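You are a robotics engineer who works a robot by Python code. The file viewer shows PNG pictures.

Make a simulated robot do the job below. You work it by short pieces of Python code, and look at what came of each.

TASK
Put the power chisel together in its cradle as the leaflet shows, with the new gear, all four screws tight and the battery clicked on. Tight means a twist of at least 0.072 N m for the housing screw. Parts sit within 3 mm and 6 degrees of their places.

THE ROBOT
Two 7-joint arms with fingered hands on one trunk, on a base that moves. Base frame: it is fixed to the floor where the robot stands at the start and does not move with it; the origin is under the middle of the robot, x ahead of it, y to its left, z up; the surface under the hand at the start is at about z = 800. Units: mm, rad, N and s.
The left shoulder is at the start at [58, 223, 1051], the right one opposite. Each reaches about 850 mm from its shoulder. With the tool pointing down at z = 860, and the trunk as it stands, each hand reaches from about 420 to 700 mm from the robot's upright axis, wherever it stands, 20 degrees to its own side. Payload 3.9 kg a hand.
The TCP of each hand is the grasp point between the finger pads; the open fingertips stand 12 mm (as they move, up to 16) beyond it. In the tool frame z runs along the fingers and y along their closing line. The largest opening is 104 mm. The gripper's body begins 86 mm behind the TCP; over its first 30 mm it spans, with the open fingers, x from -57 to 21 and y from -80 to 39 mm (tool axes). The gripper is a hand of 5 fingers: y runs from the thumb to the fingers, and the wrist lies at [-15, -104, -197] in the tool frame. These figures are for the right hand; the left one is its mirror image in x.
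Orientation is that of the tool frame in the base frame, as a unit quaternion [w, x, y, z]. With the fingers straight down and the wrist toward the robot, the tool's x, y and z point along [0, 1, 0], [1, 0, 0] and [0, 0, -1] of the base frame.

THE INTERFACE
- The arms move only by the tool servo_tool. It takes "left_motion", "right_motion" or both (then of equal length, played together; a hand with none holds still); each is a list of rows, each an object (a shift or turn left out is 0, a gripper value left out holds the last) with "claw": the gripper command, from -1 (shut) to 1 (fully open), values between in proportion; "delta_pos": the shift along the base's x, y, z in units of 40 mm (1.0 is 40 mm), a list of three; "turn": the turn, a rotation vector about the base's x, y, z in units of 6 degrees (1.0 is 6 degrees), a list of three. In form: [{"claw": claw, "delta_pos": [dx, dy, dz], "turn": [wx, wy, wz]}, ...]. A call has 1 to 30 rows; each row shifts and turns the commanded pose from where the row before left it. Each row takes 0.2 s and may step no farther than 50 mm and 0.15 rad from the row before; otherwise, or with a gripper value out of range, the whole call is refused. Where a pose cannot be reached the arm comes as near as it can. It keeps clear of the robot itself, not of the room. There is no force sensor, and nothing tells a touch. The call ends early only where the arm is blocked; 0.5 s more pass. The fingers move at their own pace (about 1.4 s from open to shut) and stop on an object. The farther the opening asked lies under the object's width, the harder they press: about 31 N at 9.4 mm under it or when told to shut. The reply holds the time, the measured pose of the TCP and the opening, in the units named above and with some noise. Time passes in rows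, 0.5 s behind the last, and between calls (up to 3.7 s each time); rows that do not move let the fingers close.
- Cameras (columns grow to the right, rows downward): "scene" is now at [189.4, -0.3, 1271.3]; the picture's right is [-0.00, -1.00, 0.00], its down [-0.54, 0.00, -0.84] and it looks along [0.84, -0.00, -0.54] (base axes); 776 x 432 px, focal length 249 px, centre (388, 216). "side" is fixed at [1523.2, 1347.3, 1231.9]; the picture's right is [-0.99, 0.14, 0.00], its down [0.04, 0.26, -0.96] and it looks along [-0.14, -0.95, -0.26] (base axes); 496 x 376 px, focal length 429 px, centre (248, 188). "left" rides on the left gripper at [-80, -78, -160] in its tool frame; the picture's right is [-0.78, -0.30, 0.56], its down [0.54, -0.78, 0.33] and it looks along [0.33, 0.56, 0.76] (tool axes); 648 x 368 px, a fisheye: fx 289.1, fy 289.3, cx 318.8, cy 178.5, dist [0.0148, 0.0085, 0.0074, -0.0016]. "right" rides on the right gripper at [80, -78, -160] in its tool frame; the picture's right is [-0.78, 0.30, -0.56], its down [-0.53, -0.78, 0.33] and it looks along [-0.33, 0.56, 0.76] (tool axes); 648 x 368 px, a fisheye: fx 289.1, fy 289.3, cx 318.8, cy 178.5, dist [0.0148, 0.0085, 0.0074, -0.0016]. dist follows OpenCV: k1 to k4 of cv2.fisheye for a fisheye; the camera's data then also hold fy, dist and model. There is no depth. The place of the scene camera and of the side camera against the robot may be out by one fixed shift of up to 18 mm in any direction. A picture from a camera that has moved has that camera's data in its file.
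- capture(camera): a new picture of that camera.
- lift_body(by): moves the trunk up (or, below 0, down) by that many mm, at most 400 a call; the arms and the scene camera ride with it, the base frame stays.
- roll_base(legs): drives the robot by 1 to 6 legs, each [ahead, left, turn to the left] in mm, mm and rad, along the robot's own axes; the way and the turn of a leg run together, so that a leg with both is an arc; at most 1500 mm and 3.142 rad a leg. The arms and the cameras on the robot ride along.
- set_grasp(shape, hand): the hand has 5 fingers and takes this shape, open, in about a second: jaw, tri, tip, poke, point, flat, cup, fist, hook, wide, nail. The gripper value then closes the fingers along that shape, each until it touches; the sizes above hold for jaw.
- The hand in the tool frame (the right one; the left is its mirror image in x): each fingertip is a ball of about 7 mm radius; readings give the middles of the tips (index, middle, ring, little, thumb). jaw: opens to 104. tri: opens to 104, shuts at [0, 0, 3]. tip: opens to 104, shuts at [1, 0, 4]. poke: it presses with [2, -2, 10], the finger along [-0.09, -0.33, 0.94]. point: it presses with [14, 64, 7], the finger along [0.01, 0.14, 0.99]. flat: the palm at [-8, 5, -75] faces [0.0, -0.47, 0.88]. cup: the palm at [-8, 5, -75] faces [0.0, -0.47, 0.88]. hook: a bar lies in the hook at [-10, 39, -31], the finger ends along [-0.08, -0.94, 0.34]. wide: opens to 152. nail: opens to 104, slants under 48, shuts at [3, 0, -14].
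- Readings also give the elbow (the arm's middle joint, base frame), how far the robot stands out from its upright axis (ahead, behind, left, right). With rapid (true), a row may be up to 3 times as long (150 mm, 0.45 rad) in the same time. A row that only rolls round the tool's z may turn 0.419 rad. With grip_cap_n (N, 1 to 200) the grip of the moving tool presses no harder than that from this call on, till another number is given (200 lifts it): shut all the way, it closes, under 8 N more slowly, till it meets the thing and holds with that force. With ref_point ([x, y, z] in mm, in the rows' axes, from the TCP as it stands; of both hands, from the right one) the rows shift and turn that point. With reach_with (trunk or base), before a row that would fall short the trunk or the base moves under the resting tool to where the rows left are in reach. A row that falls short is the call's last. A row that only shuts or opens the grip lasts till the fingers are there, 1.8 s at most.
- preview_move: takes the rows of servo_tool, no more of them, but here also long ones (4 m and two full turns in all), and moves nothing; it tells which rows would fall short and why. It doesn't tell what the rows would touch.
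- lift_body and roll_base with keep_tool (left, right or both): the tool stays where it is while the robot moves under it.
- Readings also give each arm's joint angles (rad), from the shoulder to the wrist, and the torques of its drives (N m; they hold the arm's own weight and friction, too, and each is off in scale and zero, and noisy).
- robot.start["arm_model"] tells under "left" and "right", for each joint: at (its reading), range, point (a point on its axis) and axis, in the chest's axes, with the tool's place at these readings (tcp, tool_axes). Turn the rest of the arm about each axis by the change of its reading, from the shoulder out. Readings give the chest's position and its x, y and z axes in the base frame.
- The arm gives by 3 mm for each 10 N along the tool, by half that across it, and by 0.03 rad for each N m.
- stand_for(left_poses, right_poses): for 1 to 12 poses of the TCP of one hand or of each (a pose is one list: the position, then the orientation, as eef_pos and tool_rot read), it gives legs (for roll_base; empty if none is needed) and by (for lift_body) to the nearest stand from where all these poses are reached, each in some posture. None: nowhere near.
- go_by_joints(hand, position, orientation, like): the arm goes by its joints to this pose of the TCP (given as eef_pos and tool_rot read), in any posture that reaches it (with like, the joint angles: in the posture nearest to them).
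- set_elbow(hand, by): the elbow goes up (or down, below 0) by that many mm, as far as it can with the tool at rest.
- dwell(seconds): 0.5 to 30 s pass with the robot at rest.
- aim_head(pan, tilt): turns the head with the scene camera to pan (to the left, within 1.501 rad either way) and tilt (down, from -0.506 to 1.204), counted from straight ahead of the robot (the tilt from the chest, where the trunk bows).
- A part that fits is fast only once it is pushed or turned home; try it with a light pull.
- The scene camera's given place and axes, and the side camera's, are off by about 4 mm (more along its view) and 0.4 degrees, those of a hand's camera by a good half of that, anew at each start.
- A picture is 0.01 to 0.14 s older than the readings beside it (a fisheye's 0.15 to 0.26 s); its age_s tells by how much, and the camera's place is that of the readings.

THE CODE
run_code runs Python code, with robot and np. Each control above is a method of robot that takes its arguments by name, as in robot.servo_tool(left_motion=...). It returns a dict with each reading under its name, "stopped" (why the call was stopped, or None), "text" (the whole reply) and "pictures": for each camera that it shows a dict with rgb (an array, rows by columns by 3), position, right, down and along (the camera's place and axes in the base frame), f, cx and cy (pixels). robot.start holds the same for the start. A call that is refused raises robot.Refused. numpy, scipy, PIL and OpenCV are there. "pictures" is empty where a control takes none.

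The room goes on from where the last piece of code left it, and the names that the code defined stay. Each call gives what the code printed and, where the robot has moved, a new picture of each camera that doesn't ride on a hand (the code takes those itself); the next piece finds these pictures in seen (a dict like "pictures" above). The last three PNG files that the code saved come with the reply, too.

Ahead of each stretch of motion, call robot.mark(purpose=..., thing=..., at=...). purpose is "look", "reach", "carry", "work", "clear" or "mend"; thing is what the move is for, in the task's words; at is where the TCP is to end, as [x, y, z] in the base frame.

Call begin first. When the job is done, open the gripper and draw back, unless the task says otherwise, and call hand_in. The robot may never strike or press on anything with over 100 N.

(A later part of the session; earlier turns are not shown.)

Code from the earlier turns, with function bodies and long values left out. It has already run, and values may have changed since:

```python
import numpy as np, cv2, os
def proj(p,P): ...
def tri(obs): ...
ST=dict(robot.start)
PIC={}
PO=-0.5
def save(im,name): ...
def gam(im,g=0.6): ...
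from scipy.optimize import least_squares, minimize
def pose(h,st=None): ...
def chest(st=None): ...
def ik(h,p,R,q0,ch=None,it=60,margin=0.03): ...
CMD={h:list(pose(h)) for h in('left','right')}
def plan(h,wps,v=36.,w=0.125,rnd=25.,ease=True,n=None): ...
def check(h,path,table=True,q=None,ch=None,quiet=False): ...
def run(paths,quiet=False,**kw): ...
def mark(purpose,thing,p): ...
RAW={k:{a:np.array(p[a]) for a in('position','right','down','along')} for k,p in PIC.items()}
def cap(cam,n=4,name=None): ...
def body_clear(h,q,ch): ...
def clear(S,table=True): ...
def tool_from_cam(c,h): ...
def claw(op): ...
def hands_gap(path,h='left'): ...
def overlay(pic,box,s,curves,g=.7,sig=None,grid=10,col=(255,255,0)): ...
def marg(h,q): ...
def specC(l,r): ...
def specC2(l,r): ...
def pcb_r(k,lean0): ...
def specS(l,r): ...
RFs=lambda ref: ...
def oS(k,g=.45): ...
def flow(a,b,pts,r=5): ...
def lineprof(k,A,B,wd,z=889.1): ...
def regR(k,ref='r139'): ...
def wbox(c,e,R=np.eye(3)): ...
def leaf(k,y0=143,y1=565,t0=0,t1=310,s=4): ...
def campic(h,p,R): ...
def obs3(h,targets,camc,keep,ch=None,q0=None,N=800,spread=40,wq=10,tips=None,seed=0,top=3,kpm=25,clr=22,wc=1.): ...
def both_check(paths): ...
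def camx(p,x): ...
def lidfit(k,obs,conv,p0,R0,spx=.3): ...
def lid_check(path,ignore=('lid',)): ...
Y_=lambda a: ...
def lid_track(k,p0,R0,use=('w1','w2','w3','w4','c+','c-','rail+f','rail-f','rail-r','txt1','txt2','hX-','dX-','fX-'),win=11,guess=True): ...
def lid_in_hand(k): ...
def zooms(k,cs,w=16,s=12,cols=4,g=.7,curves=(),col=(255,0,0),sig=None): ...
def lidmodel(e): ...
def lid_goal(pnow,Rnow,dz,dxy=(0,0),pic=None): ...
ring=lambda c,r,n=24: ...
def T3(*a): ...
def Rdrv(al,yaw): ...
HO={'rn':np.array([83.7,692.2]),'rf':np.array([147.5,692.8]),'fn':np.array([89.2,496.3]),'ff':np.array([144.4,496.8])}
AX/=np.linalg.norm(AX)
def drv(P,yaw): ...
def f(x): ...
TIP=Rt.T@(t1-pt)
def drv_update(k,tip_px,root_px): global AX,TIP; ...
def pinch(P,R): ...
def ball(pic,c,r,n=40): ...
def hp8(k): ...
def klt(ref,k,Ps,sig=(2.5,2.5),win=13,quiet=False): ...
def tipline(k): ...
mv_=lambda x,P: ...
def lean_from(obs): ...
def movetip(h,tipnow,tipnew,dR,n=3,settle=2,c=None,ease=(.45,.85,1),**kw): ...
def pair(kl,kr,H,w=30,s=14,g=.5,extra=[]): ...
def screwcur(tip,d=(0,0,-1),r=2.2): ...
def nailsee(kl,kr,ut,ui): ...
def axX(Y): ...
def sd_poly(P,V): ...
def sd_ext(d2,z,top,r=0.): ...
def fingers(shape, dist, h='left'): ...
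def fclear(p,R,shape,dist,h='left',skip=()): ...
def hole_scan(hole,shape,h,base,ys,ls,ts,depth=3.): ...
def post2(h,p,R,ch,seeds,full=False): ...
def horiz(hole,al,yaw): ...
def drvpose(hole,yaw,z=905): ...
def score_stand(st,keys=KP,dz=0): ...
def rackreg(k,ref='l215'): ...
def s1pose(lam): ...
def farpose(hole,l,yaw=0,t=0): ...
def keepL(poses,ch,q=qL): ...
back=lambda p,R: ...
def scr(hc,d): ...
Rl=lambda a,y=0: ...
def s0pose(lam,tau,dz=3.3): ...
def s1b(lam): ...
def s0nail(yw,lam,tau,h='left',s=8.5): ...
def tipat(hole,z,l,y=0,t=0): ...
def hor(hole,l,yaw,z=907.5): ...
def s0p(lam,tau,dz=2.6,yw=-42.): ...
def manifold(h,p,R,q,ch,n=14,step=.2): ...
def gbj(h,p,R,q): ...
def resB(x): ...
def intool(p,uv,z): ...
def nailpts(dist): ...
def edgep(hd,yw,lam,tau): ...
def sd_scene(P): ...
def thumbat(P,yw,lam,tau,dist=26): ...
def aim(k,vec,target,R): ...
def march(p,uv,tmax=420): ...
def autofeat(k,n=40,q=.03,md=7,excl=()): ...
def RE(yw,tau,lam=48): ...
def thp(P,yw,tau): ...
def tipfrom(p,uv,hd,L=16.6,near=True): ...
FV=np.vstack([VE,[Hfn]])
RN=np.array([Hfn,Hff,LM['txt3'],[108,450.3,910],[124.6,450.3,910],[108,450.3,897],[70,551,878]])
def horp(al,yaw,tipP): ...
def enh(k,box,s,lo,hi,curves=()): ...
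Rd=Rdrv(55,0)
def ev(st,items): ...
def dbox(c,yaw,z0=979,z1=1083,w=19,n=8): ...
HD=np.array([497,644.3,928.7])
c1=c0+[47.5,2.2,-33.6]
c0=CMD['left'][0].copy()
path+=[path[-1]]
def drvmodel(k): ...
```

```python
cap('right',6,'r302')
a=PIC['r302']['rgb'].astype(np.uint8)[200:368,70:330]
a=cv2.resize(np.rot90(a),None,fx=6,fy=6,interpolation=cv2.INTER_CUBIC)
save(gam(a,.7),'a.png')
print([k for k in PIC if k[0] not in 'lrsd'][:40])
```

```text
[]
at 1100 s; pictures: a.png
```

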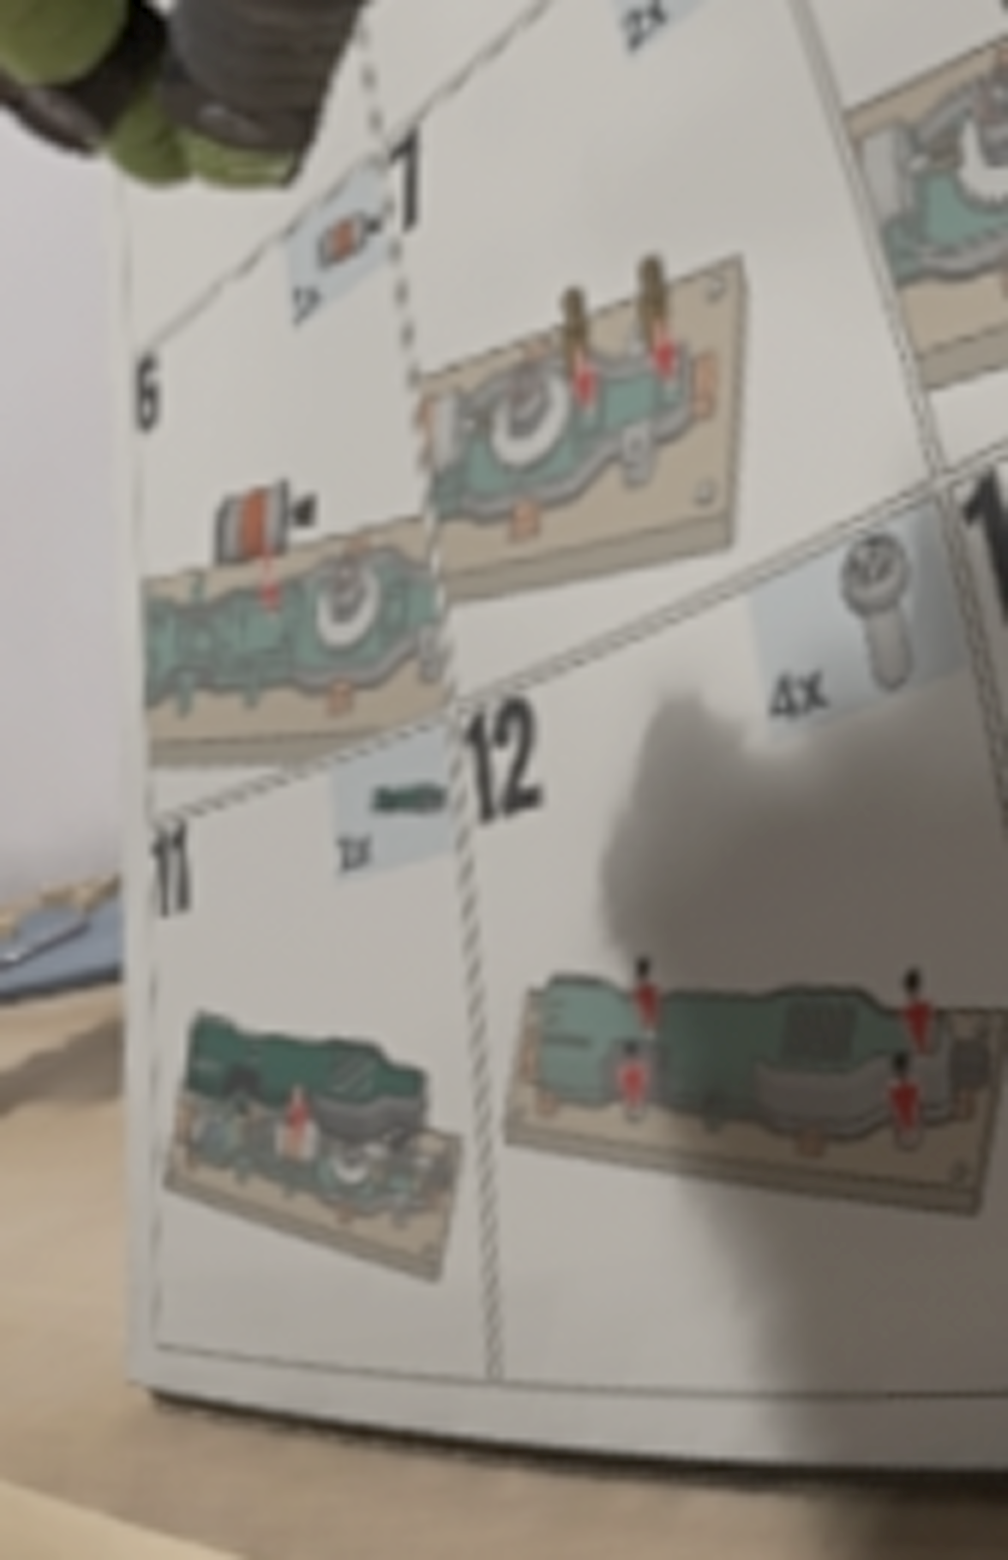

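```python
TIP0,AX0=TIP.copy(),AX.copy()
YW=-80
def dw(P,yaw,v=None): p,R=drv(P,yaw); return (p,R,-1,v)
wps=[dw([440,668,962],-8,25),dw([300,670,968],-40),dw([170,620,968],-70),dw([146,520,955],YW),dw([144.4,496.8,925],YW,14)]
path=plan('left',wps,v=40)
q=check('left',path); print(hands_gap(path,'left'))
def drvclear(path):
    w={}
    for i,(p,R,c) in enumerate(path):
        t=p+R@TIP; a=R@AX; S=np.array([[*(t+a*s),r] for s,r in((0,2),(20,4),(45,4),(75,4),(95,20),(130,27),(160,27),(200,27))])
        for k,v in clear(S).items():
            if k not in w or v[0]<w[k][0]: w[k]=(v[0],v[1],i)
    return {k:v for k,v in w.items() if v[0]<50}
print(drvclear(path))
qq=np.array(ST['left_joint angles'])
for i,(pp,RR,c) in enumerate(path):
    qq,e1,e2=ik('left',pp,RR,qq)
    if i%3==0: print(i,(pp+RR@TIP).round(),np.degrees(qq).round(),round(marg('left',qq)),round(body_clear('left',qq,chest())))
```

```text
left 18 rows; ik err 0.0 q [  52.   48.  -38.  104.  115.  -74. -117.] {'leaf': (58.0, 12, 4), 'tools': (-0.0, 0, 0)}
64
{'block': (18.0, 0, 0), 'tools': (-25.0, 5, 0), 'cradle': (31.0, 0, 17), 'works': (-2.0, 0, 16)}
0 [490. 647. 945.] [ 61.  52. -39.  78.  68. -47. -70.] 66 280
3 [417. 668. 963.] [ 55.  63. -35.  91.  84. -51. -79.] 53 300
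6 [324. 670. 967.] [  44.   73.  -27.  100.  112.  -56. -103.] 44 317
9 [230. 643. 968.] [  40.   75.  -24.  107.  126.  -65. -117.] 37 304
12 [160. 579. 963.] [  47.   62.  -29.  109.  124.  -75. -117.] 35 259
15 [145. 507. 939.] [  53.   50.  -37.  105.  117.  -76. -117.] 39 269
at 1100 s; pictures: none, as the robot has not moved
```

```python
mark('carry','powered screwdriver',path[-1][0])
run({'left':path+[path[-1]]*3})
cap('left',5,'l303'); cap('right',5,'r303')
klt('r299','r303',RN)
print(drvmodel('l303')[[0,-1]])
HT={n:np.r_[HO[n],906.6] for n in HO}
def vline(n,z0=898.7,z1=930,k=17): return np.linspace(np.r_[HO[n],z0],np.r_[HO[n],z1],k)
A=overlay(PIC['r303'],(60,125,150,195),10,[vline('ff',906.6,936.6,16),drvmodel('l303')],g=.6)
B=overlay(PIC['l303'],(440,145,530,215),10,[vline('ff',906.6,936.6,16),drvmodel('l303')],g=.6)
save(np.hstack([A,B]),'a.png')
save(overlay(PIC['l303'],(300,20,640,368),3,[np.array(FV),np.array(list(HT.values()))],g=.7,grid=20),'b.png')
```

```text
left at [ 143.   501.7 1069.2] rot [   9.1  -77.9 -152.8] err [ 1.2 -0.  -0.6] [-0.17, 0.3, 0.12] open 31.8 q [  52.   48.  -37.  105.  115.  -74. -117.] elbow [  94.  918. 1084.] t 1104.7
klt r303 6 of 7 med 0.04 [-1.4 -2.5 -0.2 -1.  -0.6  2.3] sd [0.3 0.6 0.5]
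[[ 145.   494.3  924.7]
 [ 145.2  494.6 1007.7]]
at 1110 s; pictures: scene, side, a.png, b.png
```

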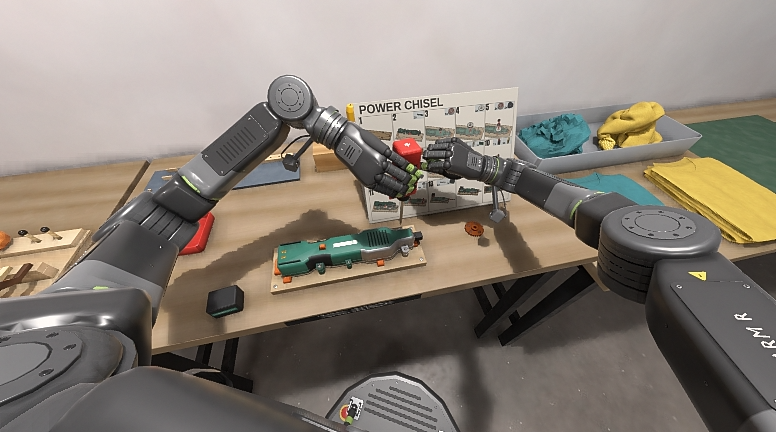

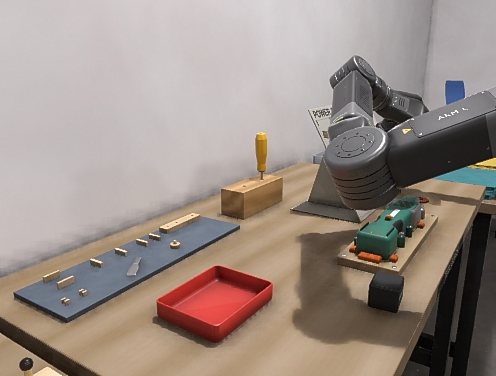

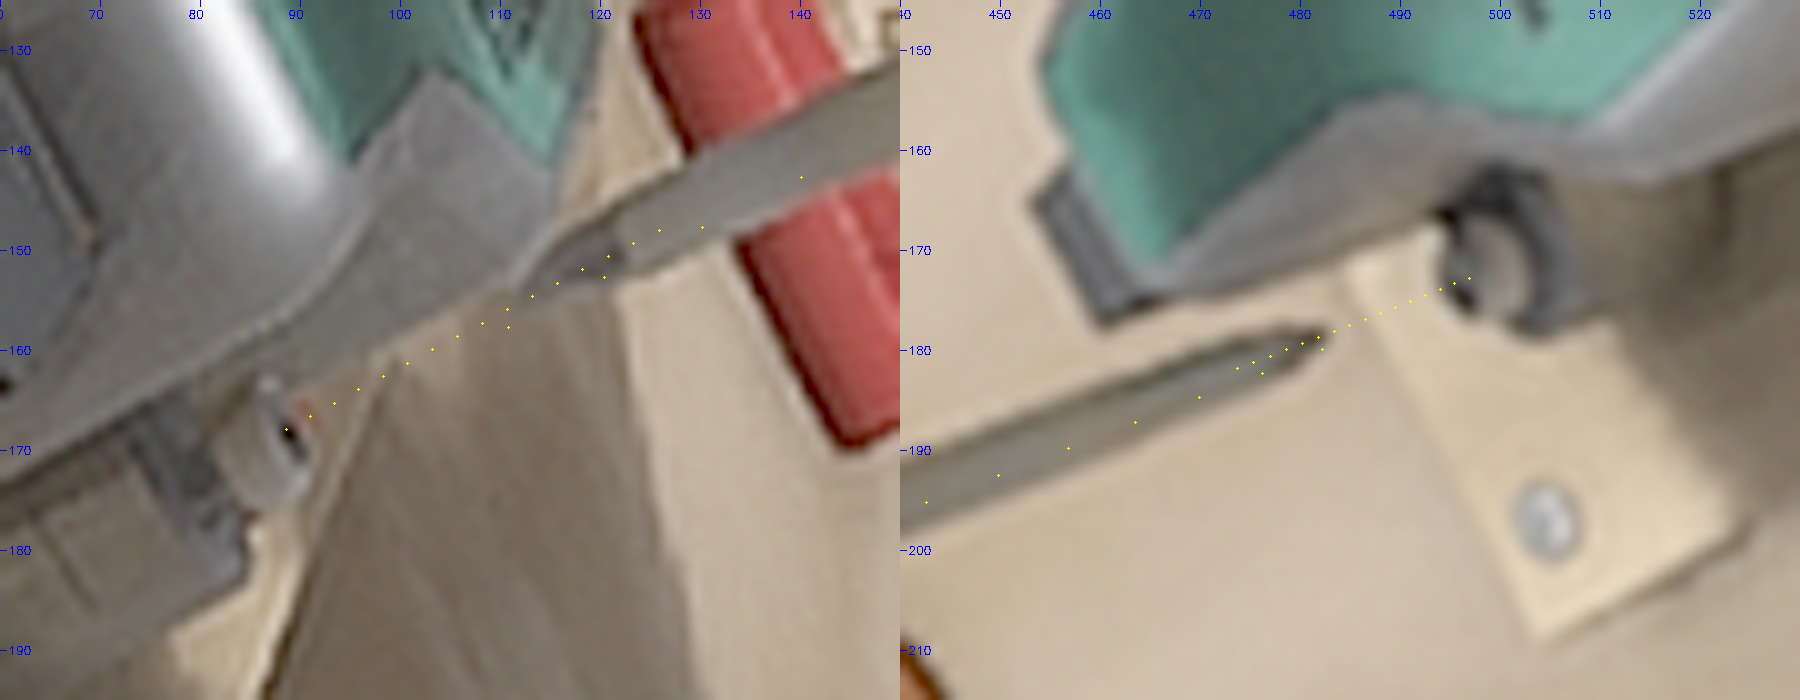

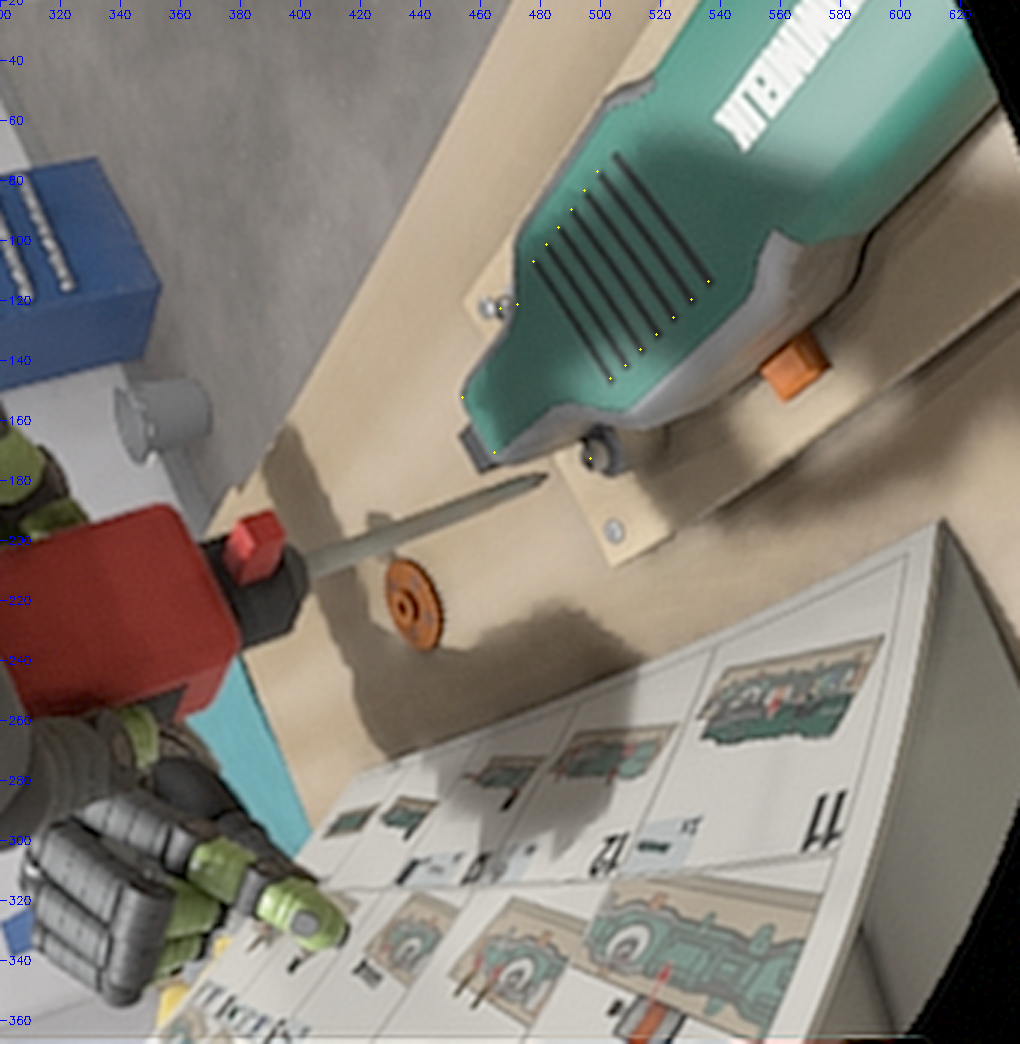

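```python
def patch(k,P,w,res=.35):
    g=np.arange(-w,w+1e-6,res); X,Y=np.meshgrid(g,g); Q=np.c_[X.ravel()+P[0],Y.ravel()+P[1],np.full(X.size,P[2])]
    uv=proj(PIC[k],Q)+PO; im=PIC[k]['rgb'].astype(np.float32).mean(2)
    return cv2.remap(np.log(im+8),uv[:,0].reshape(X.shape).astype(np.float32),uv[:,1].reshape(X.shape).astype(np.float32),cv2.INTER_CUBIC,borderMode=cv2.BORDER_REPLICATE)
def preg(ref,k,Ps,w=5,sr=4,thr=.8,res=.35,quiet=False):
    Ps=np.array(Ps,float)
    for it in range(2):
        use=[];uv=[]
        for P in Ps:
            u=proj(PIC[k],P[None])[0]
            if not(8<u[0]<640 and 8<u[1]<360): continue
            n=int(round(sr/res)); a=patch(ref,P,round(w/res)*res,res); b=patch(k,P,(round(w/res)+n)*res,res)
            r=cv2.matchTemplate(b,a,cv2.TM_CCOEFF_NORMED); j,i=np.unravel_index(r.argmax(),r.shape)
            if r.max()<thr or min(i,j)==0 or i==r.shape[1]-1 or j==r.shape[0]-1: continue
            dx=.5*(r[j,i-1]-r[j,i+1])/(r[j,i-1]-2*r[j,i]+r[j,i+1]); dy=.5*(r[j-1,i]-r[j+1,i])/(r[j-1,i]-2*r[j,i]+r[j+1,i])
            use.append(P); uv.append(proj(PIC[k],(P+[(i+dx-n)*res,(j+dy-n)*res,0])[None])[0])
        if len(use)<2: print('preg: too few',len(use)); return
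        p=dict(PIC[k]) if it==0 else p; use=np.array(use); uv=np.array(uv); sg=np.r_[np.ones(3)*2.,np.ones(3)*3.]
        o=least_squares(lambda x:np.r_[((proj(camx(p,x),use)-uv)/.2).ravel(),x/sg],np.zeros(6),loss='cauchy'); q=camx(p,o.x)
        PIC[k].update({a_:q[a_] for a_ in('position','right','down','along')}); RAW.pop(k,None); sr=1.5
    if not quiet: print('preg',k,len(use),'of',len(Ps),'med',np.median(np.abs(o.fun[:-6])*.2).round(2),o.x.round(1))
print(PO, np.array(FV).round(1).tolist())
preg('l281','l303',FV)
T=tri([(PIC['l303'],483.0,178.3),(PIC['r303'],111.0,154.0)]); print(T)
B=overlay(PIC['l303'],(465,155,515,190),20,[vline('ff',906.6,936.6,16),ring(HT['ff'],4.15,24),ring(HT['ff']-[0,0,3.3],4.15,24)],g=.6)
A=overlay(PIC['r303'],(78,142,123,177),20,[vline('ff',906.6,936.6,16),ring(HT['ff'],4.15,24)],g=.6)
save(np.hstack([A,B]),'a.png')
```

```text
-0.5 [[135.7, 534.7, 923.9], [97.3, 534.2, 923.9], [135.9, 541.2, 923.9], [97.2, 541.4, 923.9], [135.8, 548.4, 923.9], [97.0, 548.4, 923.9], [135.8, 555.1, 923.9], [97.0, 555.5, 923.9], [135.8, 562.3, 923.9], [97.0, 562.4, 923.9], [135.9, 569.4, 923.9], [96.9, 569.3, 923.9], [135.8, 576.2, 923.9], [106.9, 477.8, 923.9], [127.4, 478.6, 923.9], [89.2, 496.3, 898.7]]
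preg: too few 1
(array([143.9, 497.1, 925.3]), [array([-0.2, -0.6]), array([0.3, 0.7])])
at 1110 s; pictures: a.png
```

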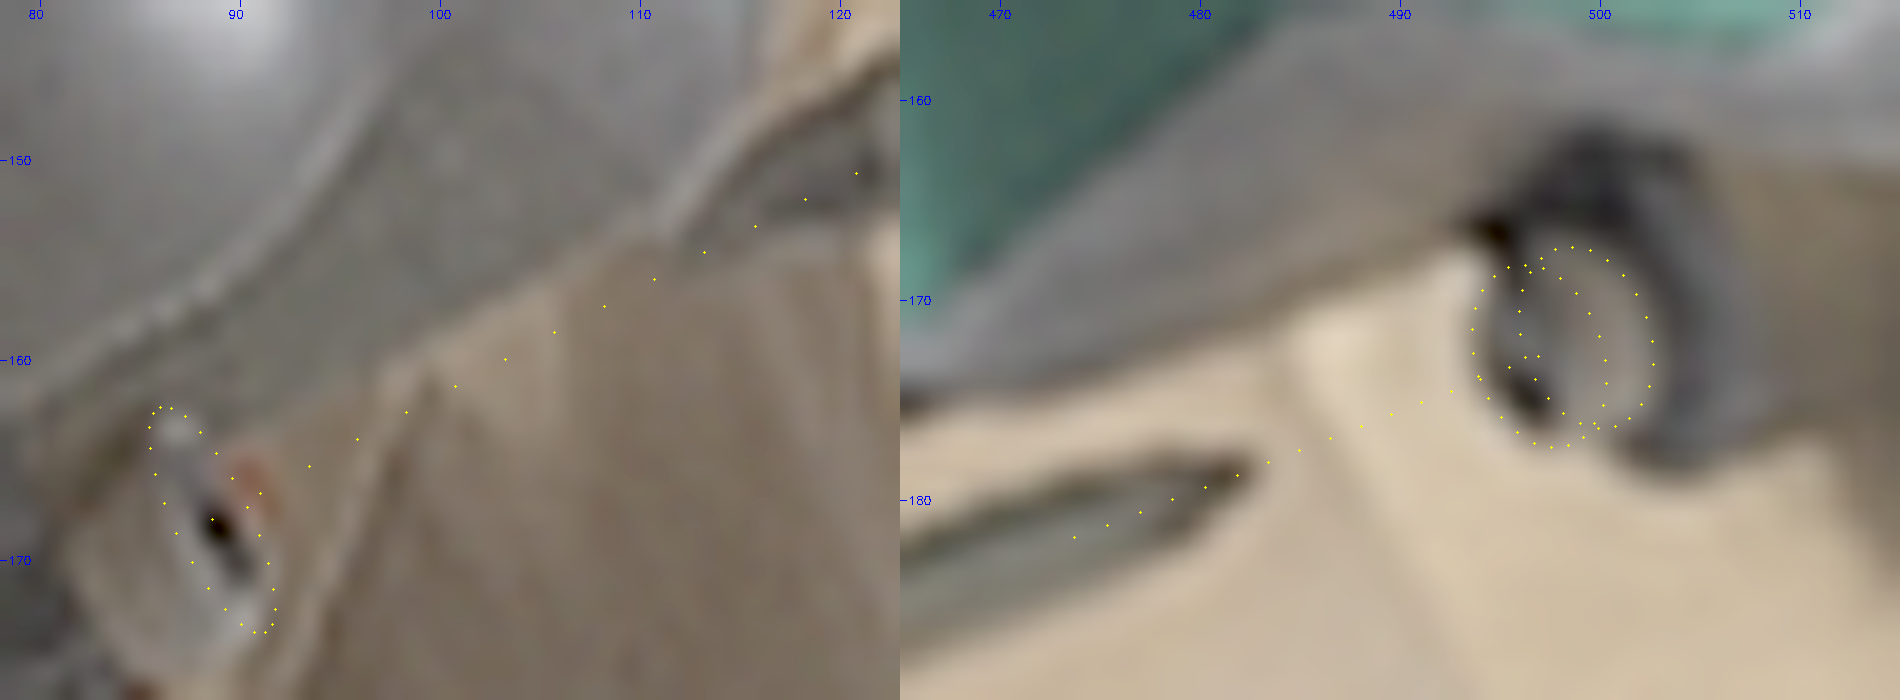

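```python
pt,Rt=tool_from_cam(PIC['l303'],'left'); TIP=Rt.T@(np.array([144.1,496.9,925.2])-pt); print(TIP,TIP0)
c0=CMD['left'][0].copy(); Rw=CMD['left'][1].copy()
c1=c0+[0.6,-0.1,-18.7]
pth=[(c0+(c1-c0)*a,Rw,-1) for a in(.15,.4,.65,.85,.95,1,1)]
mark('work','housing screw',c1)
run({'left':pth})
def dpair(kl,kr,n,s=16,g=.6):
    out=[]
    for k in(kr,kl):
        if k is None: continue
        u=proj(PIC[k],HT[n][None])[0]; b=(int(u[0])-25,int(u[1])-22,int(u[0])+25,int(u[1])+22)
        out.append(overlay(PIC[k],b,s,[vline(n,898.6,928.6,16),ring(HT[n],4.15,24)],g=g))
    return np.hstack(out)
cap('left',4,'l304'); cap('right',4,'r304'); klt('r303','r304',RN); klt('l303','l304',FV)
print(drvmodel('l304')[0], ST['left_joint torques'])
save(dpair('l304','r304','ff'),'a.png')
```

```text
[-115.2    3.7   86.8] [-114.1    3.4   89.3]
left at [ 141.8  502.  1050.9] rot [   9.3  -78.  -152.7] err [-0.6  0.4 -0.2] [-0.26, 0.22, 0.21] open 31.8 q [  49.   48.  -38.  104.  114.  -73. -119.] elbow [  88.  921. 1070.] t 1112.5
klt r304 7 of 7 med 0.02 [-1.4 -2.8 -0.1 -0.9 -0.9  1.9] sd [0.3 0.4 0.3]
klt l304 15 of 16 med 0.08 [-0.3 -0.1 -1.3 -1.3 -0.7  0.3] sd [0.5 0.4 0.6]
[143.2 496.  905.8] [14.2, 4.5, 7.64, 2.87, 1.22, 1.03, -0.1]
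at 1117 s; pictures: scene, side, a.png
```

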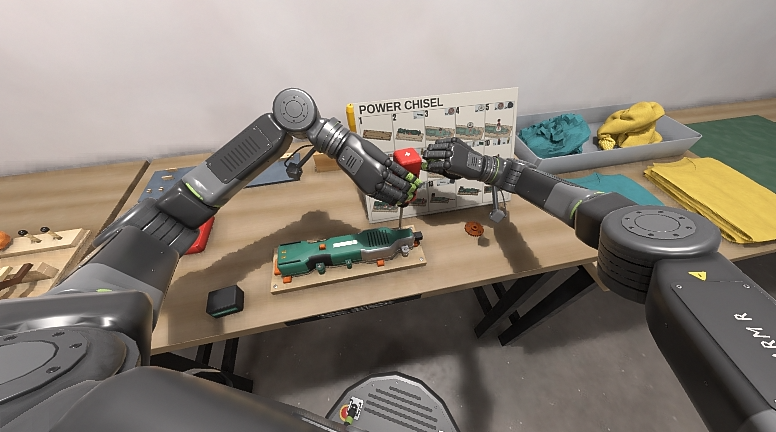

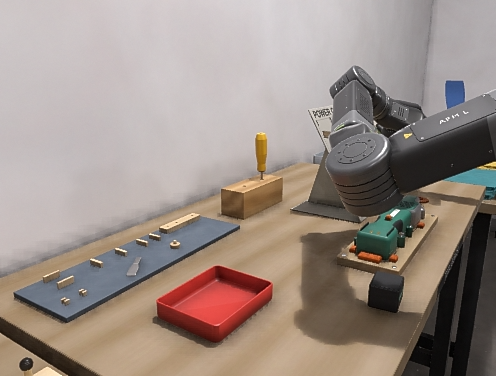

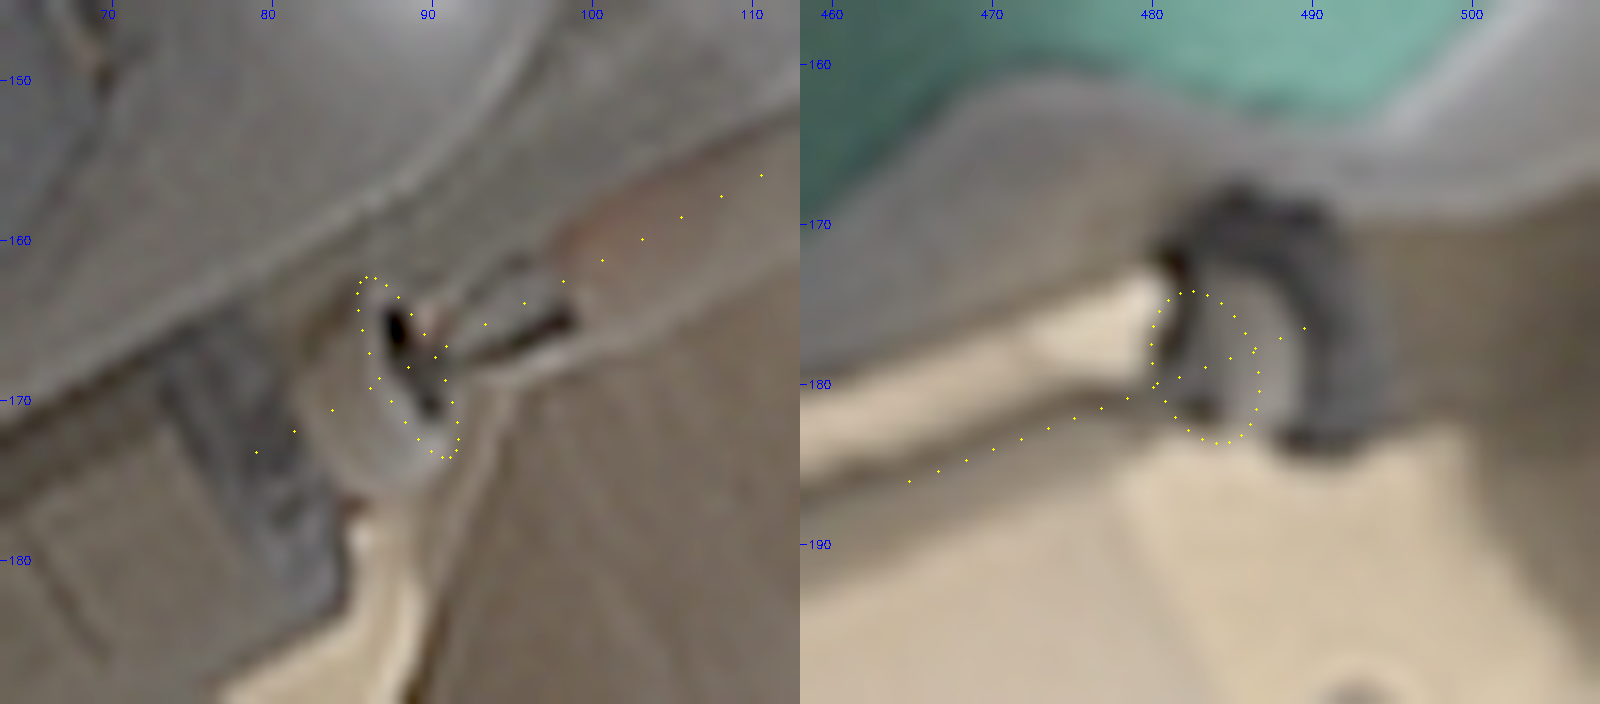

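```python
save(np.vstack([overlay(PIC[k],(350,160,510,240),10,[drvmodel(k)],g=.7) for k in('l303','l304')]),'a.png')
save(np.vstack([overlay(PIC[k],(70,80,230,185),8,[drvmodel(kl),vline('ff',898.6,998.6,26)],g=.7) for k,kl in(('r303','l303'),('r304','l304'))]),'b.png')
print(ST['left_fingertips'])
```

```text
[[-5.2, 23.8, 3.4], [12.0, 25.3, 4.1], [27.2, 25.0, -0.3], [42.8, 40.7, -12.1], [0.4, -26.9, 2.6]]
at 1117 s; pictures: a.png, b.png
```

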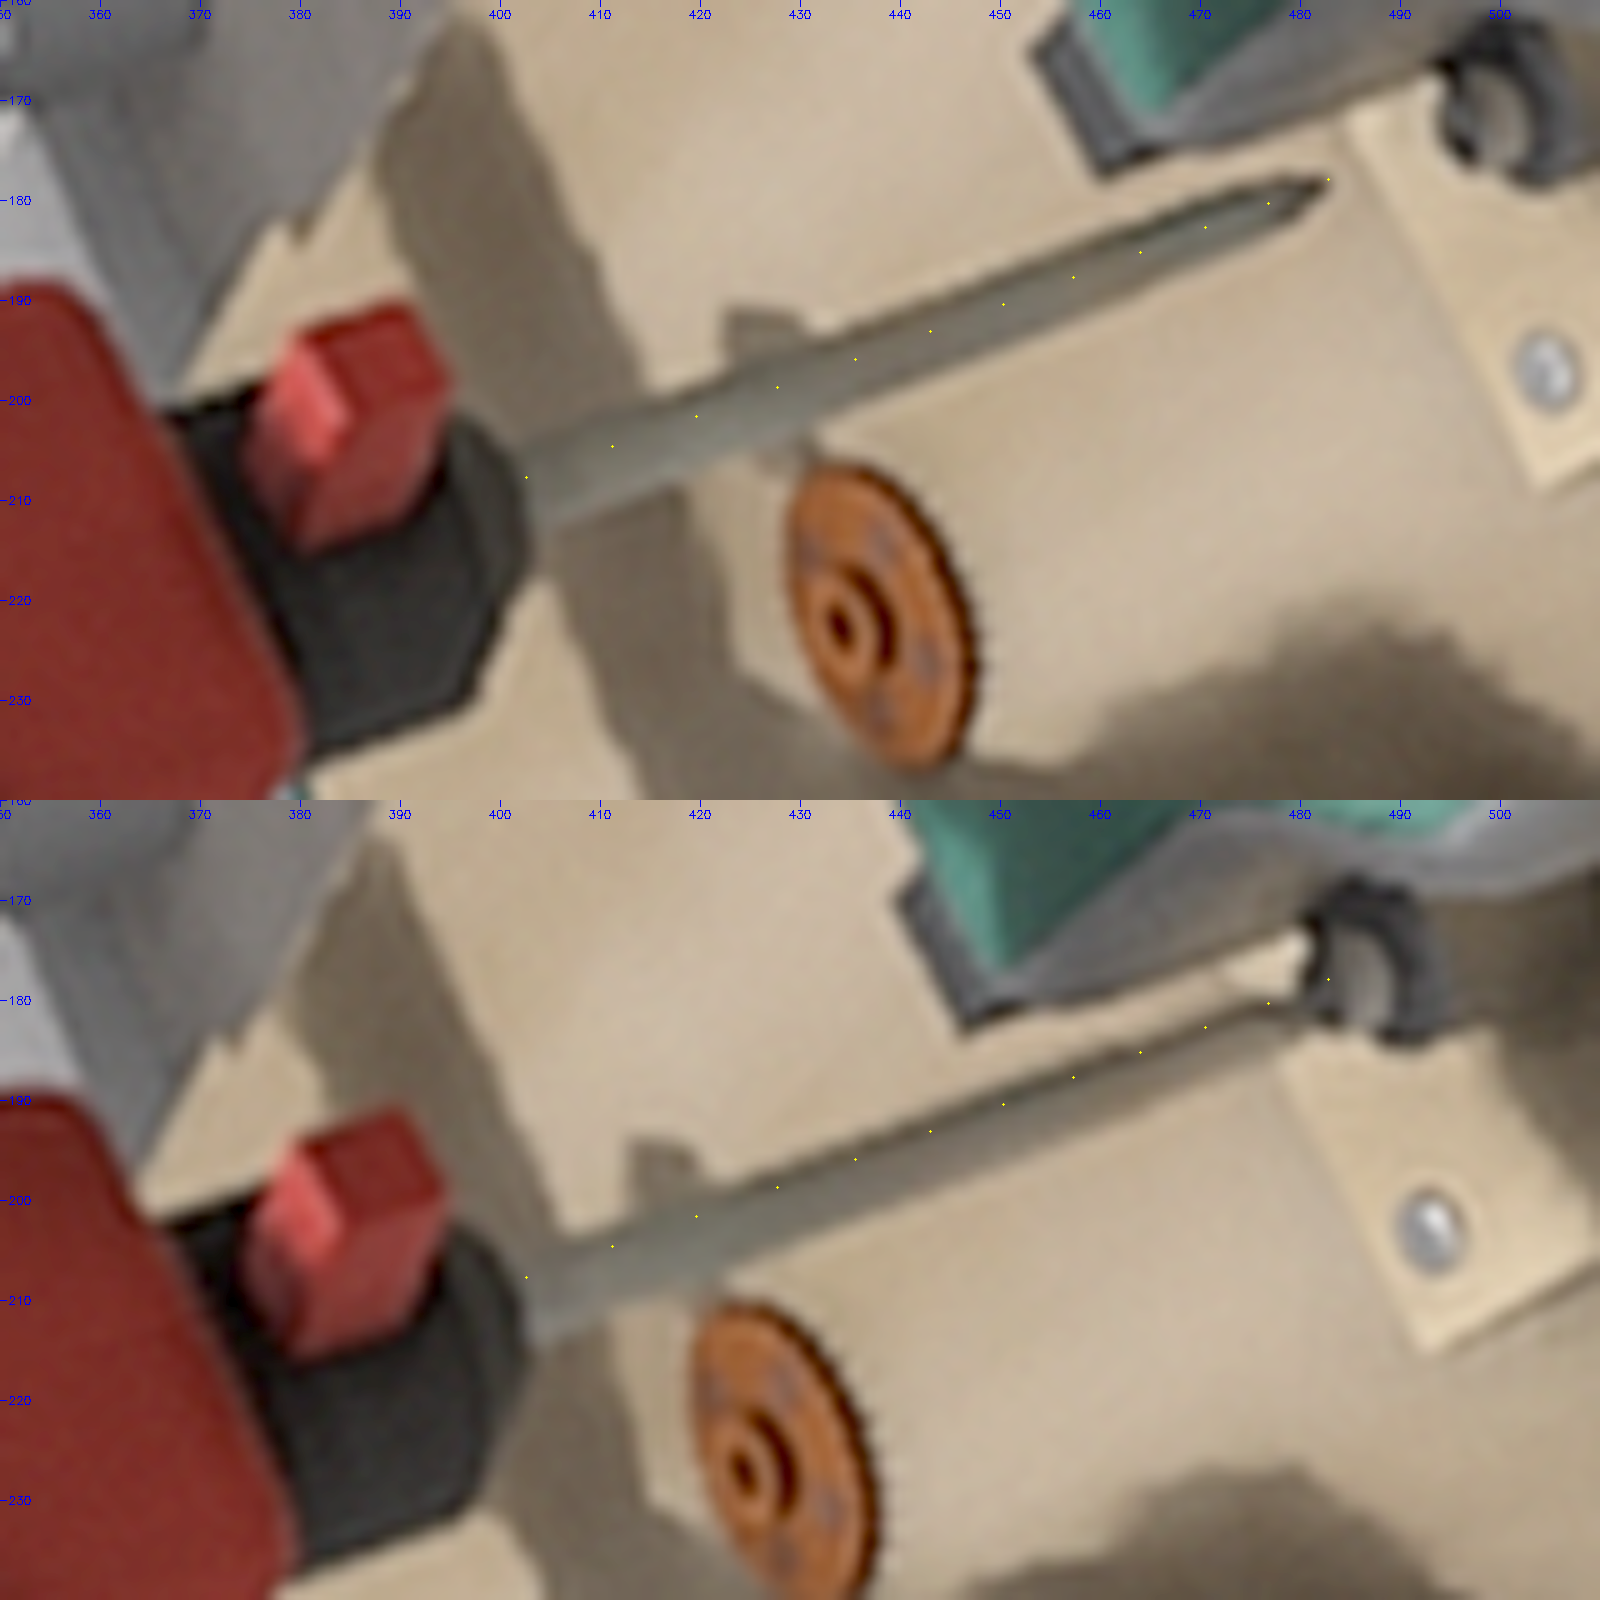

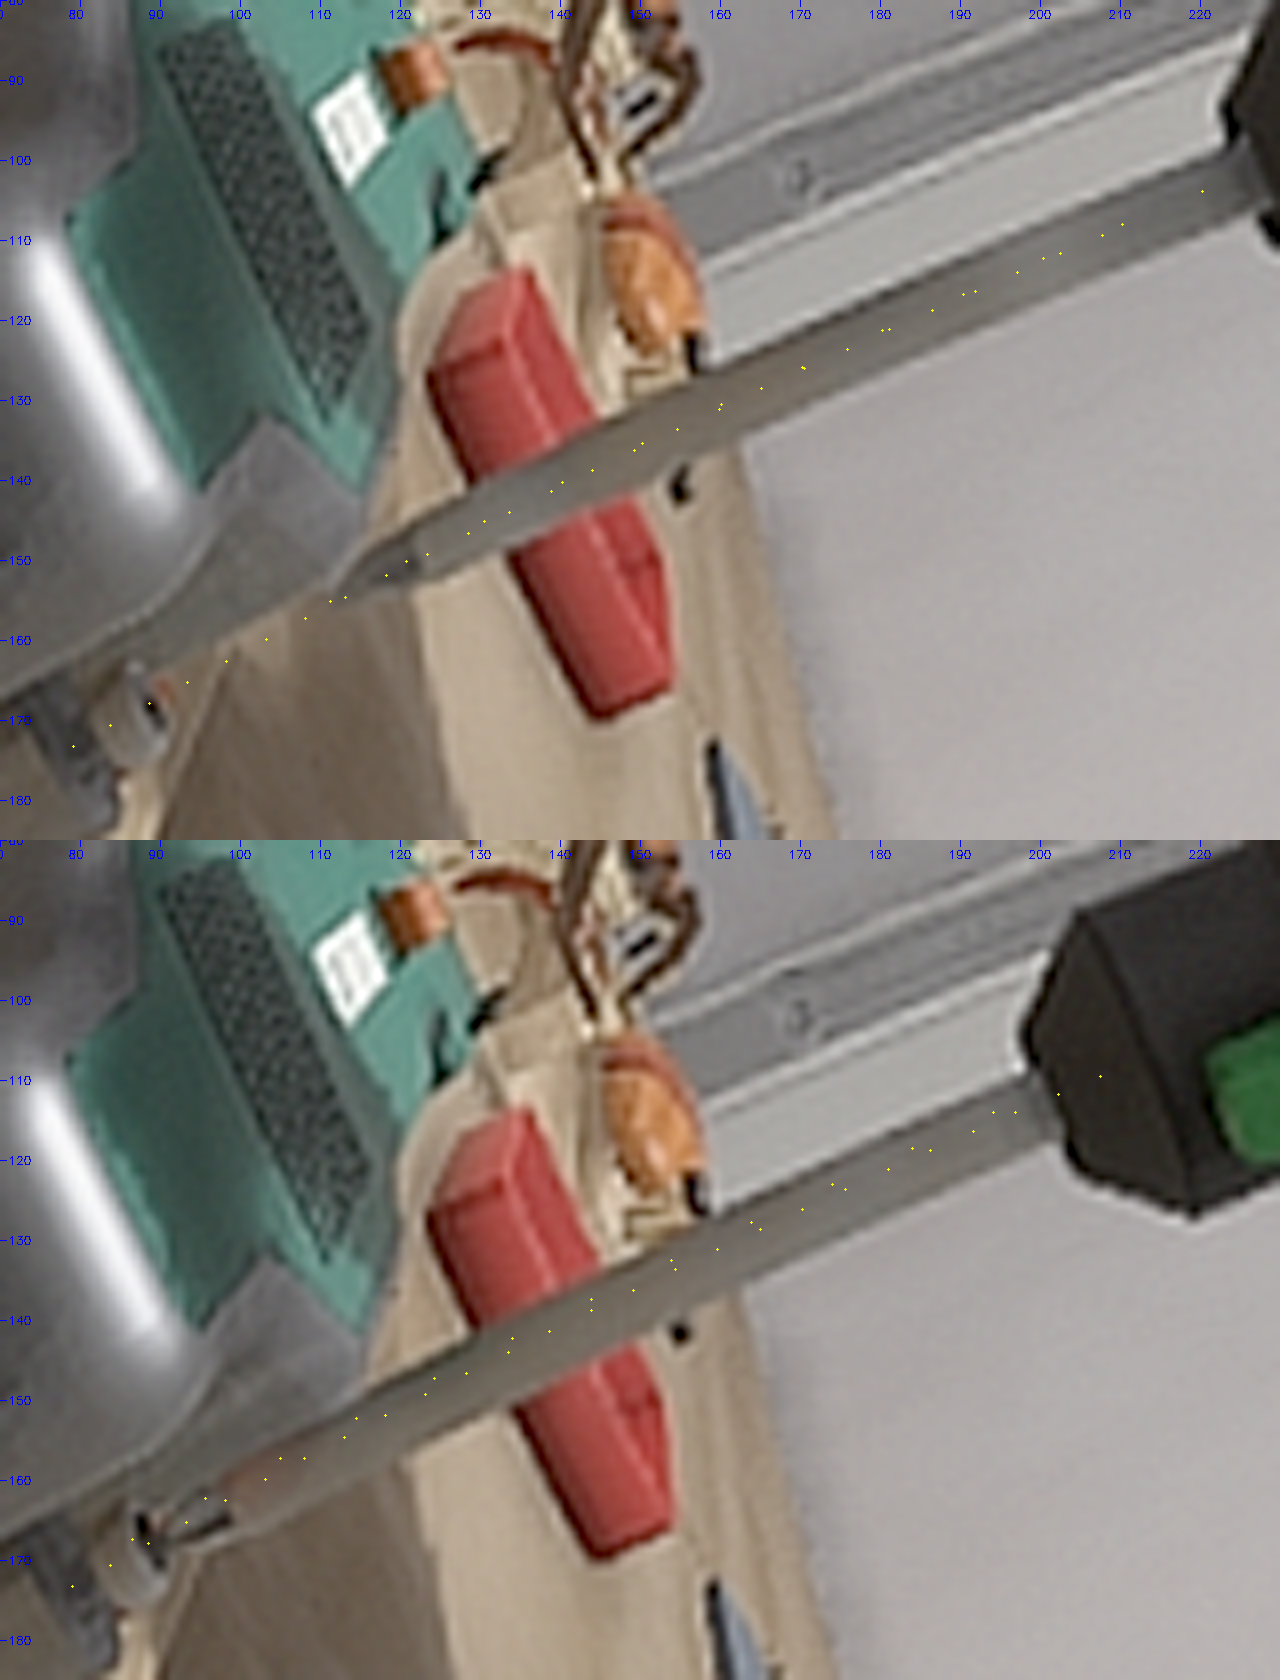

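```python
ims=[];ims2=[]
for i in range(4):
    cap('right',1,'tmp'); PIC['tmp'].update({a:PIC['r304'][a] for a in('position','right','down','along')})
    ims.append(overlay(PIC['tmp'],(76,153,106,181),15,[],g=.6))
    cap('left',1,'tmp'); ims2.append(overlay(PIC['tmp'],(467,165,497,193),15,[],g=.6))
save(np.vstack([np.hstack(ims),np.hstack(ims2)]),'a.png')
```

```text
at 1123 s; pictures: a.png
```

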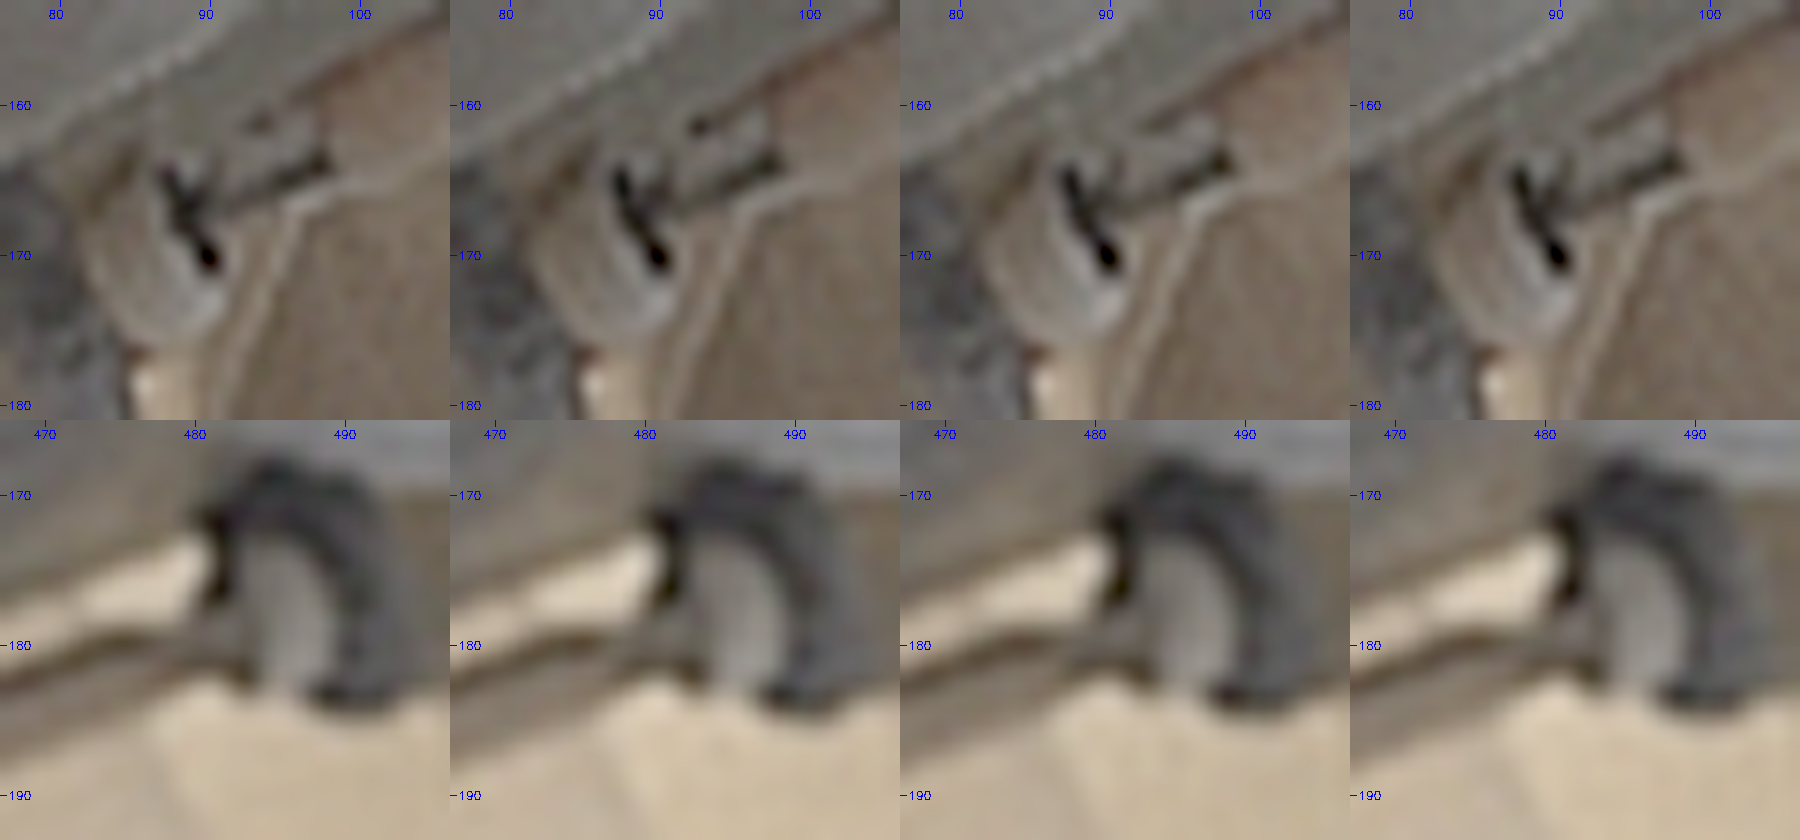

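```python
c0=CMD['left'][0].copy(); c1=c0+[1.0,1.2,-1]; c2=c1+[0,0,-4]
pth=[(c0+[1,1.2,0],Rw,-1),(c1,Rw,-1),((c1+c2)/2,Rw,-1),(c2,Rw,-1),(c2,Rw,-1)]
mark('work','housing screw',c2)
run({'left':pth})
def film(n,kr,N=4,bl=(467,165,497,193),s=15):
    ims=[];ims2=[]
    for i in range(N):
        if kr:
            cap('right',1,'tmpr'); u=proj(PIC[kr],HT[n][None])[0]; PIC['tmpr'].update({a:PIC[kr][a] for a in('position','right','down','along')})
            ims.append(overlay(PIC['tmpr'],(int(u[0])-14,int(u[1])-14,int(u[0])+16,int(u[1])+14),s,[vline(n,898.6,910.6,7)],g=.6))
        cap('left',1,'tmpl'); ims2.append(overlay(PIC['tmpl'],bl,s,[],g=.6)); print(PIC['tmpl']['st']['time'],pose('left')[0],ST['left_joint torques'])
    return np.vstack([np.hstack(a) for a in(ims,ims2) if a])
save(film('ff','r304'),'a.png')
```

```text
left at [ 143.6  501.6 1048.2] rot [   9.3  -78.3 -152.5] err [ 0.1 -1.3  2.1] [-0.53, 0.2, 0.25] open 31.7 q [  48.   48.  -37.  104.  114.  -73. -120.] elbow [  86.  925. 1074.] t 1125.1
1125.1 [ 143.6  501.6 1048.2] [10.42, 5.49, 5.05, 1.93, 0.29, 0.15, 0.07]
1125.1 [ 143.6  501.6 1048.2] [10.42, 5.49, 5.05, 1.93, 0.29, 0.15, 0.07]
1125.1 [ 143.6  501.6 1048.2] [10.42, 5.49, 5.05, 1.93, 0.29, 0.15, 0.07]
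1125.1 [ 143.6  501.6 1048.2] [10.42, 5.49, 5.05, 1.93, 0.29, 0.15, 0.07]
at 1130 s; pictures: scene, side, a.png
```

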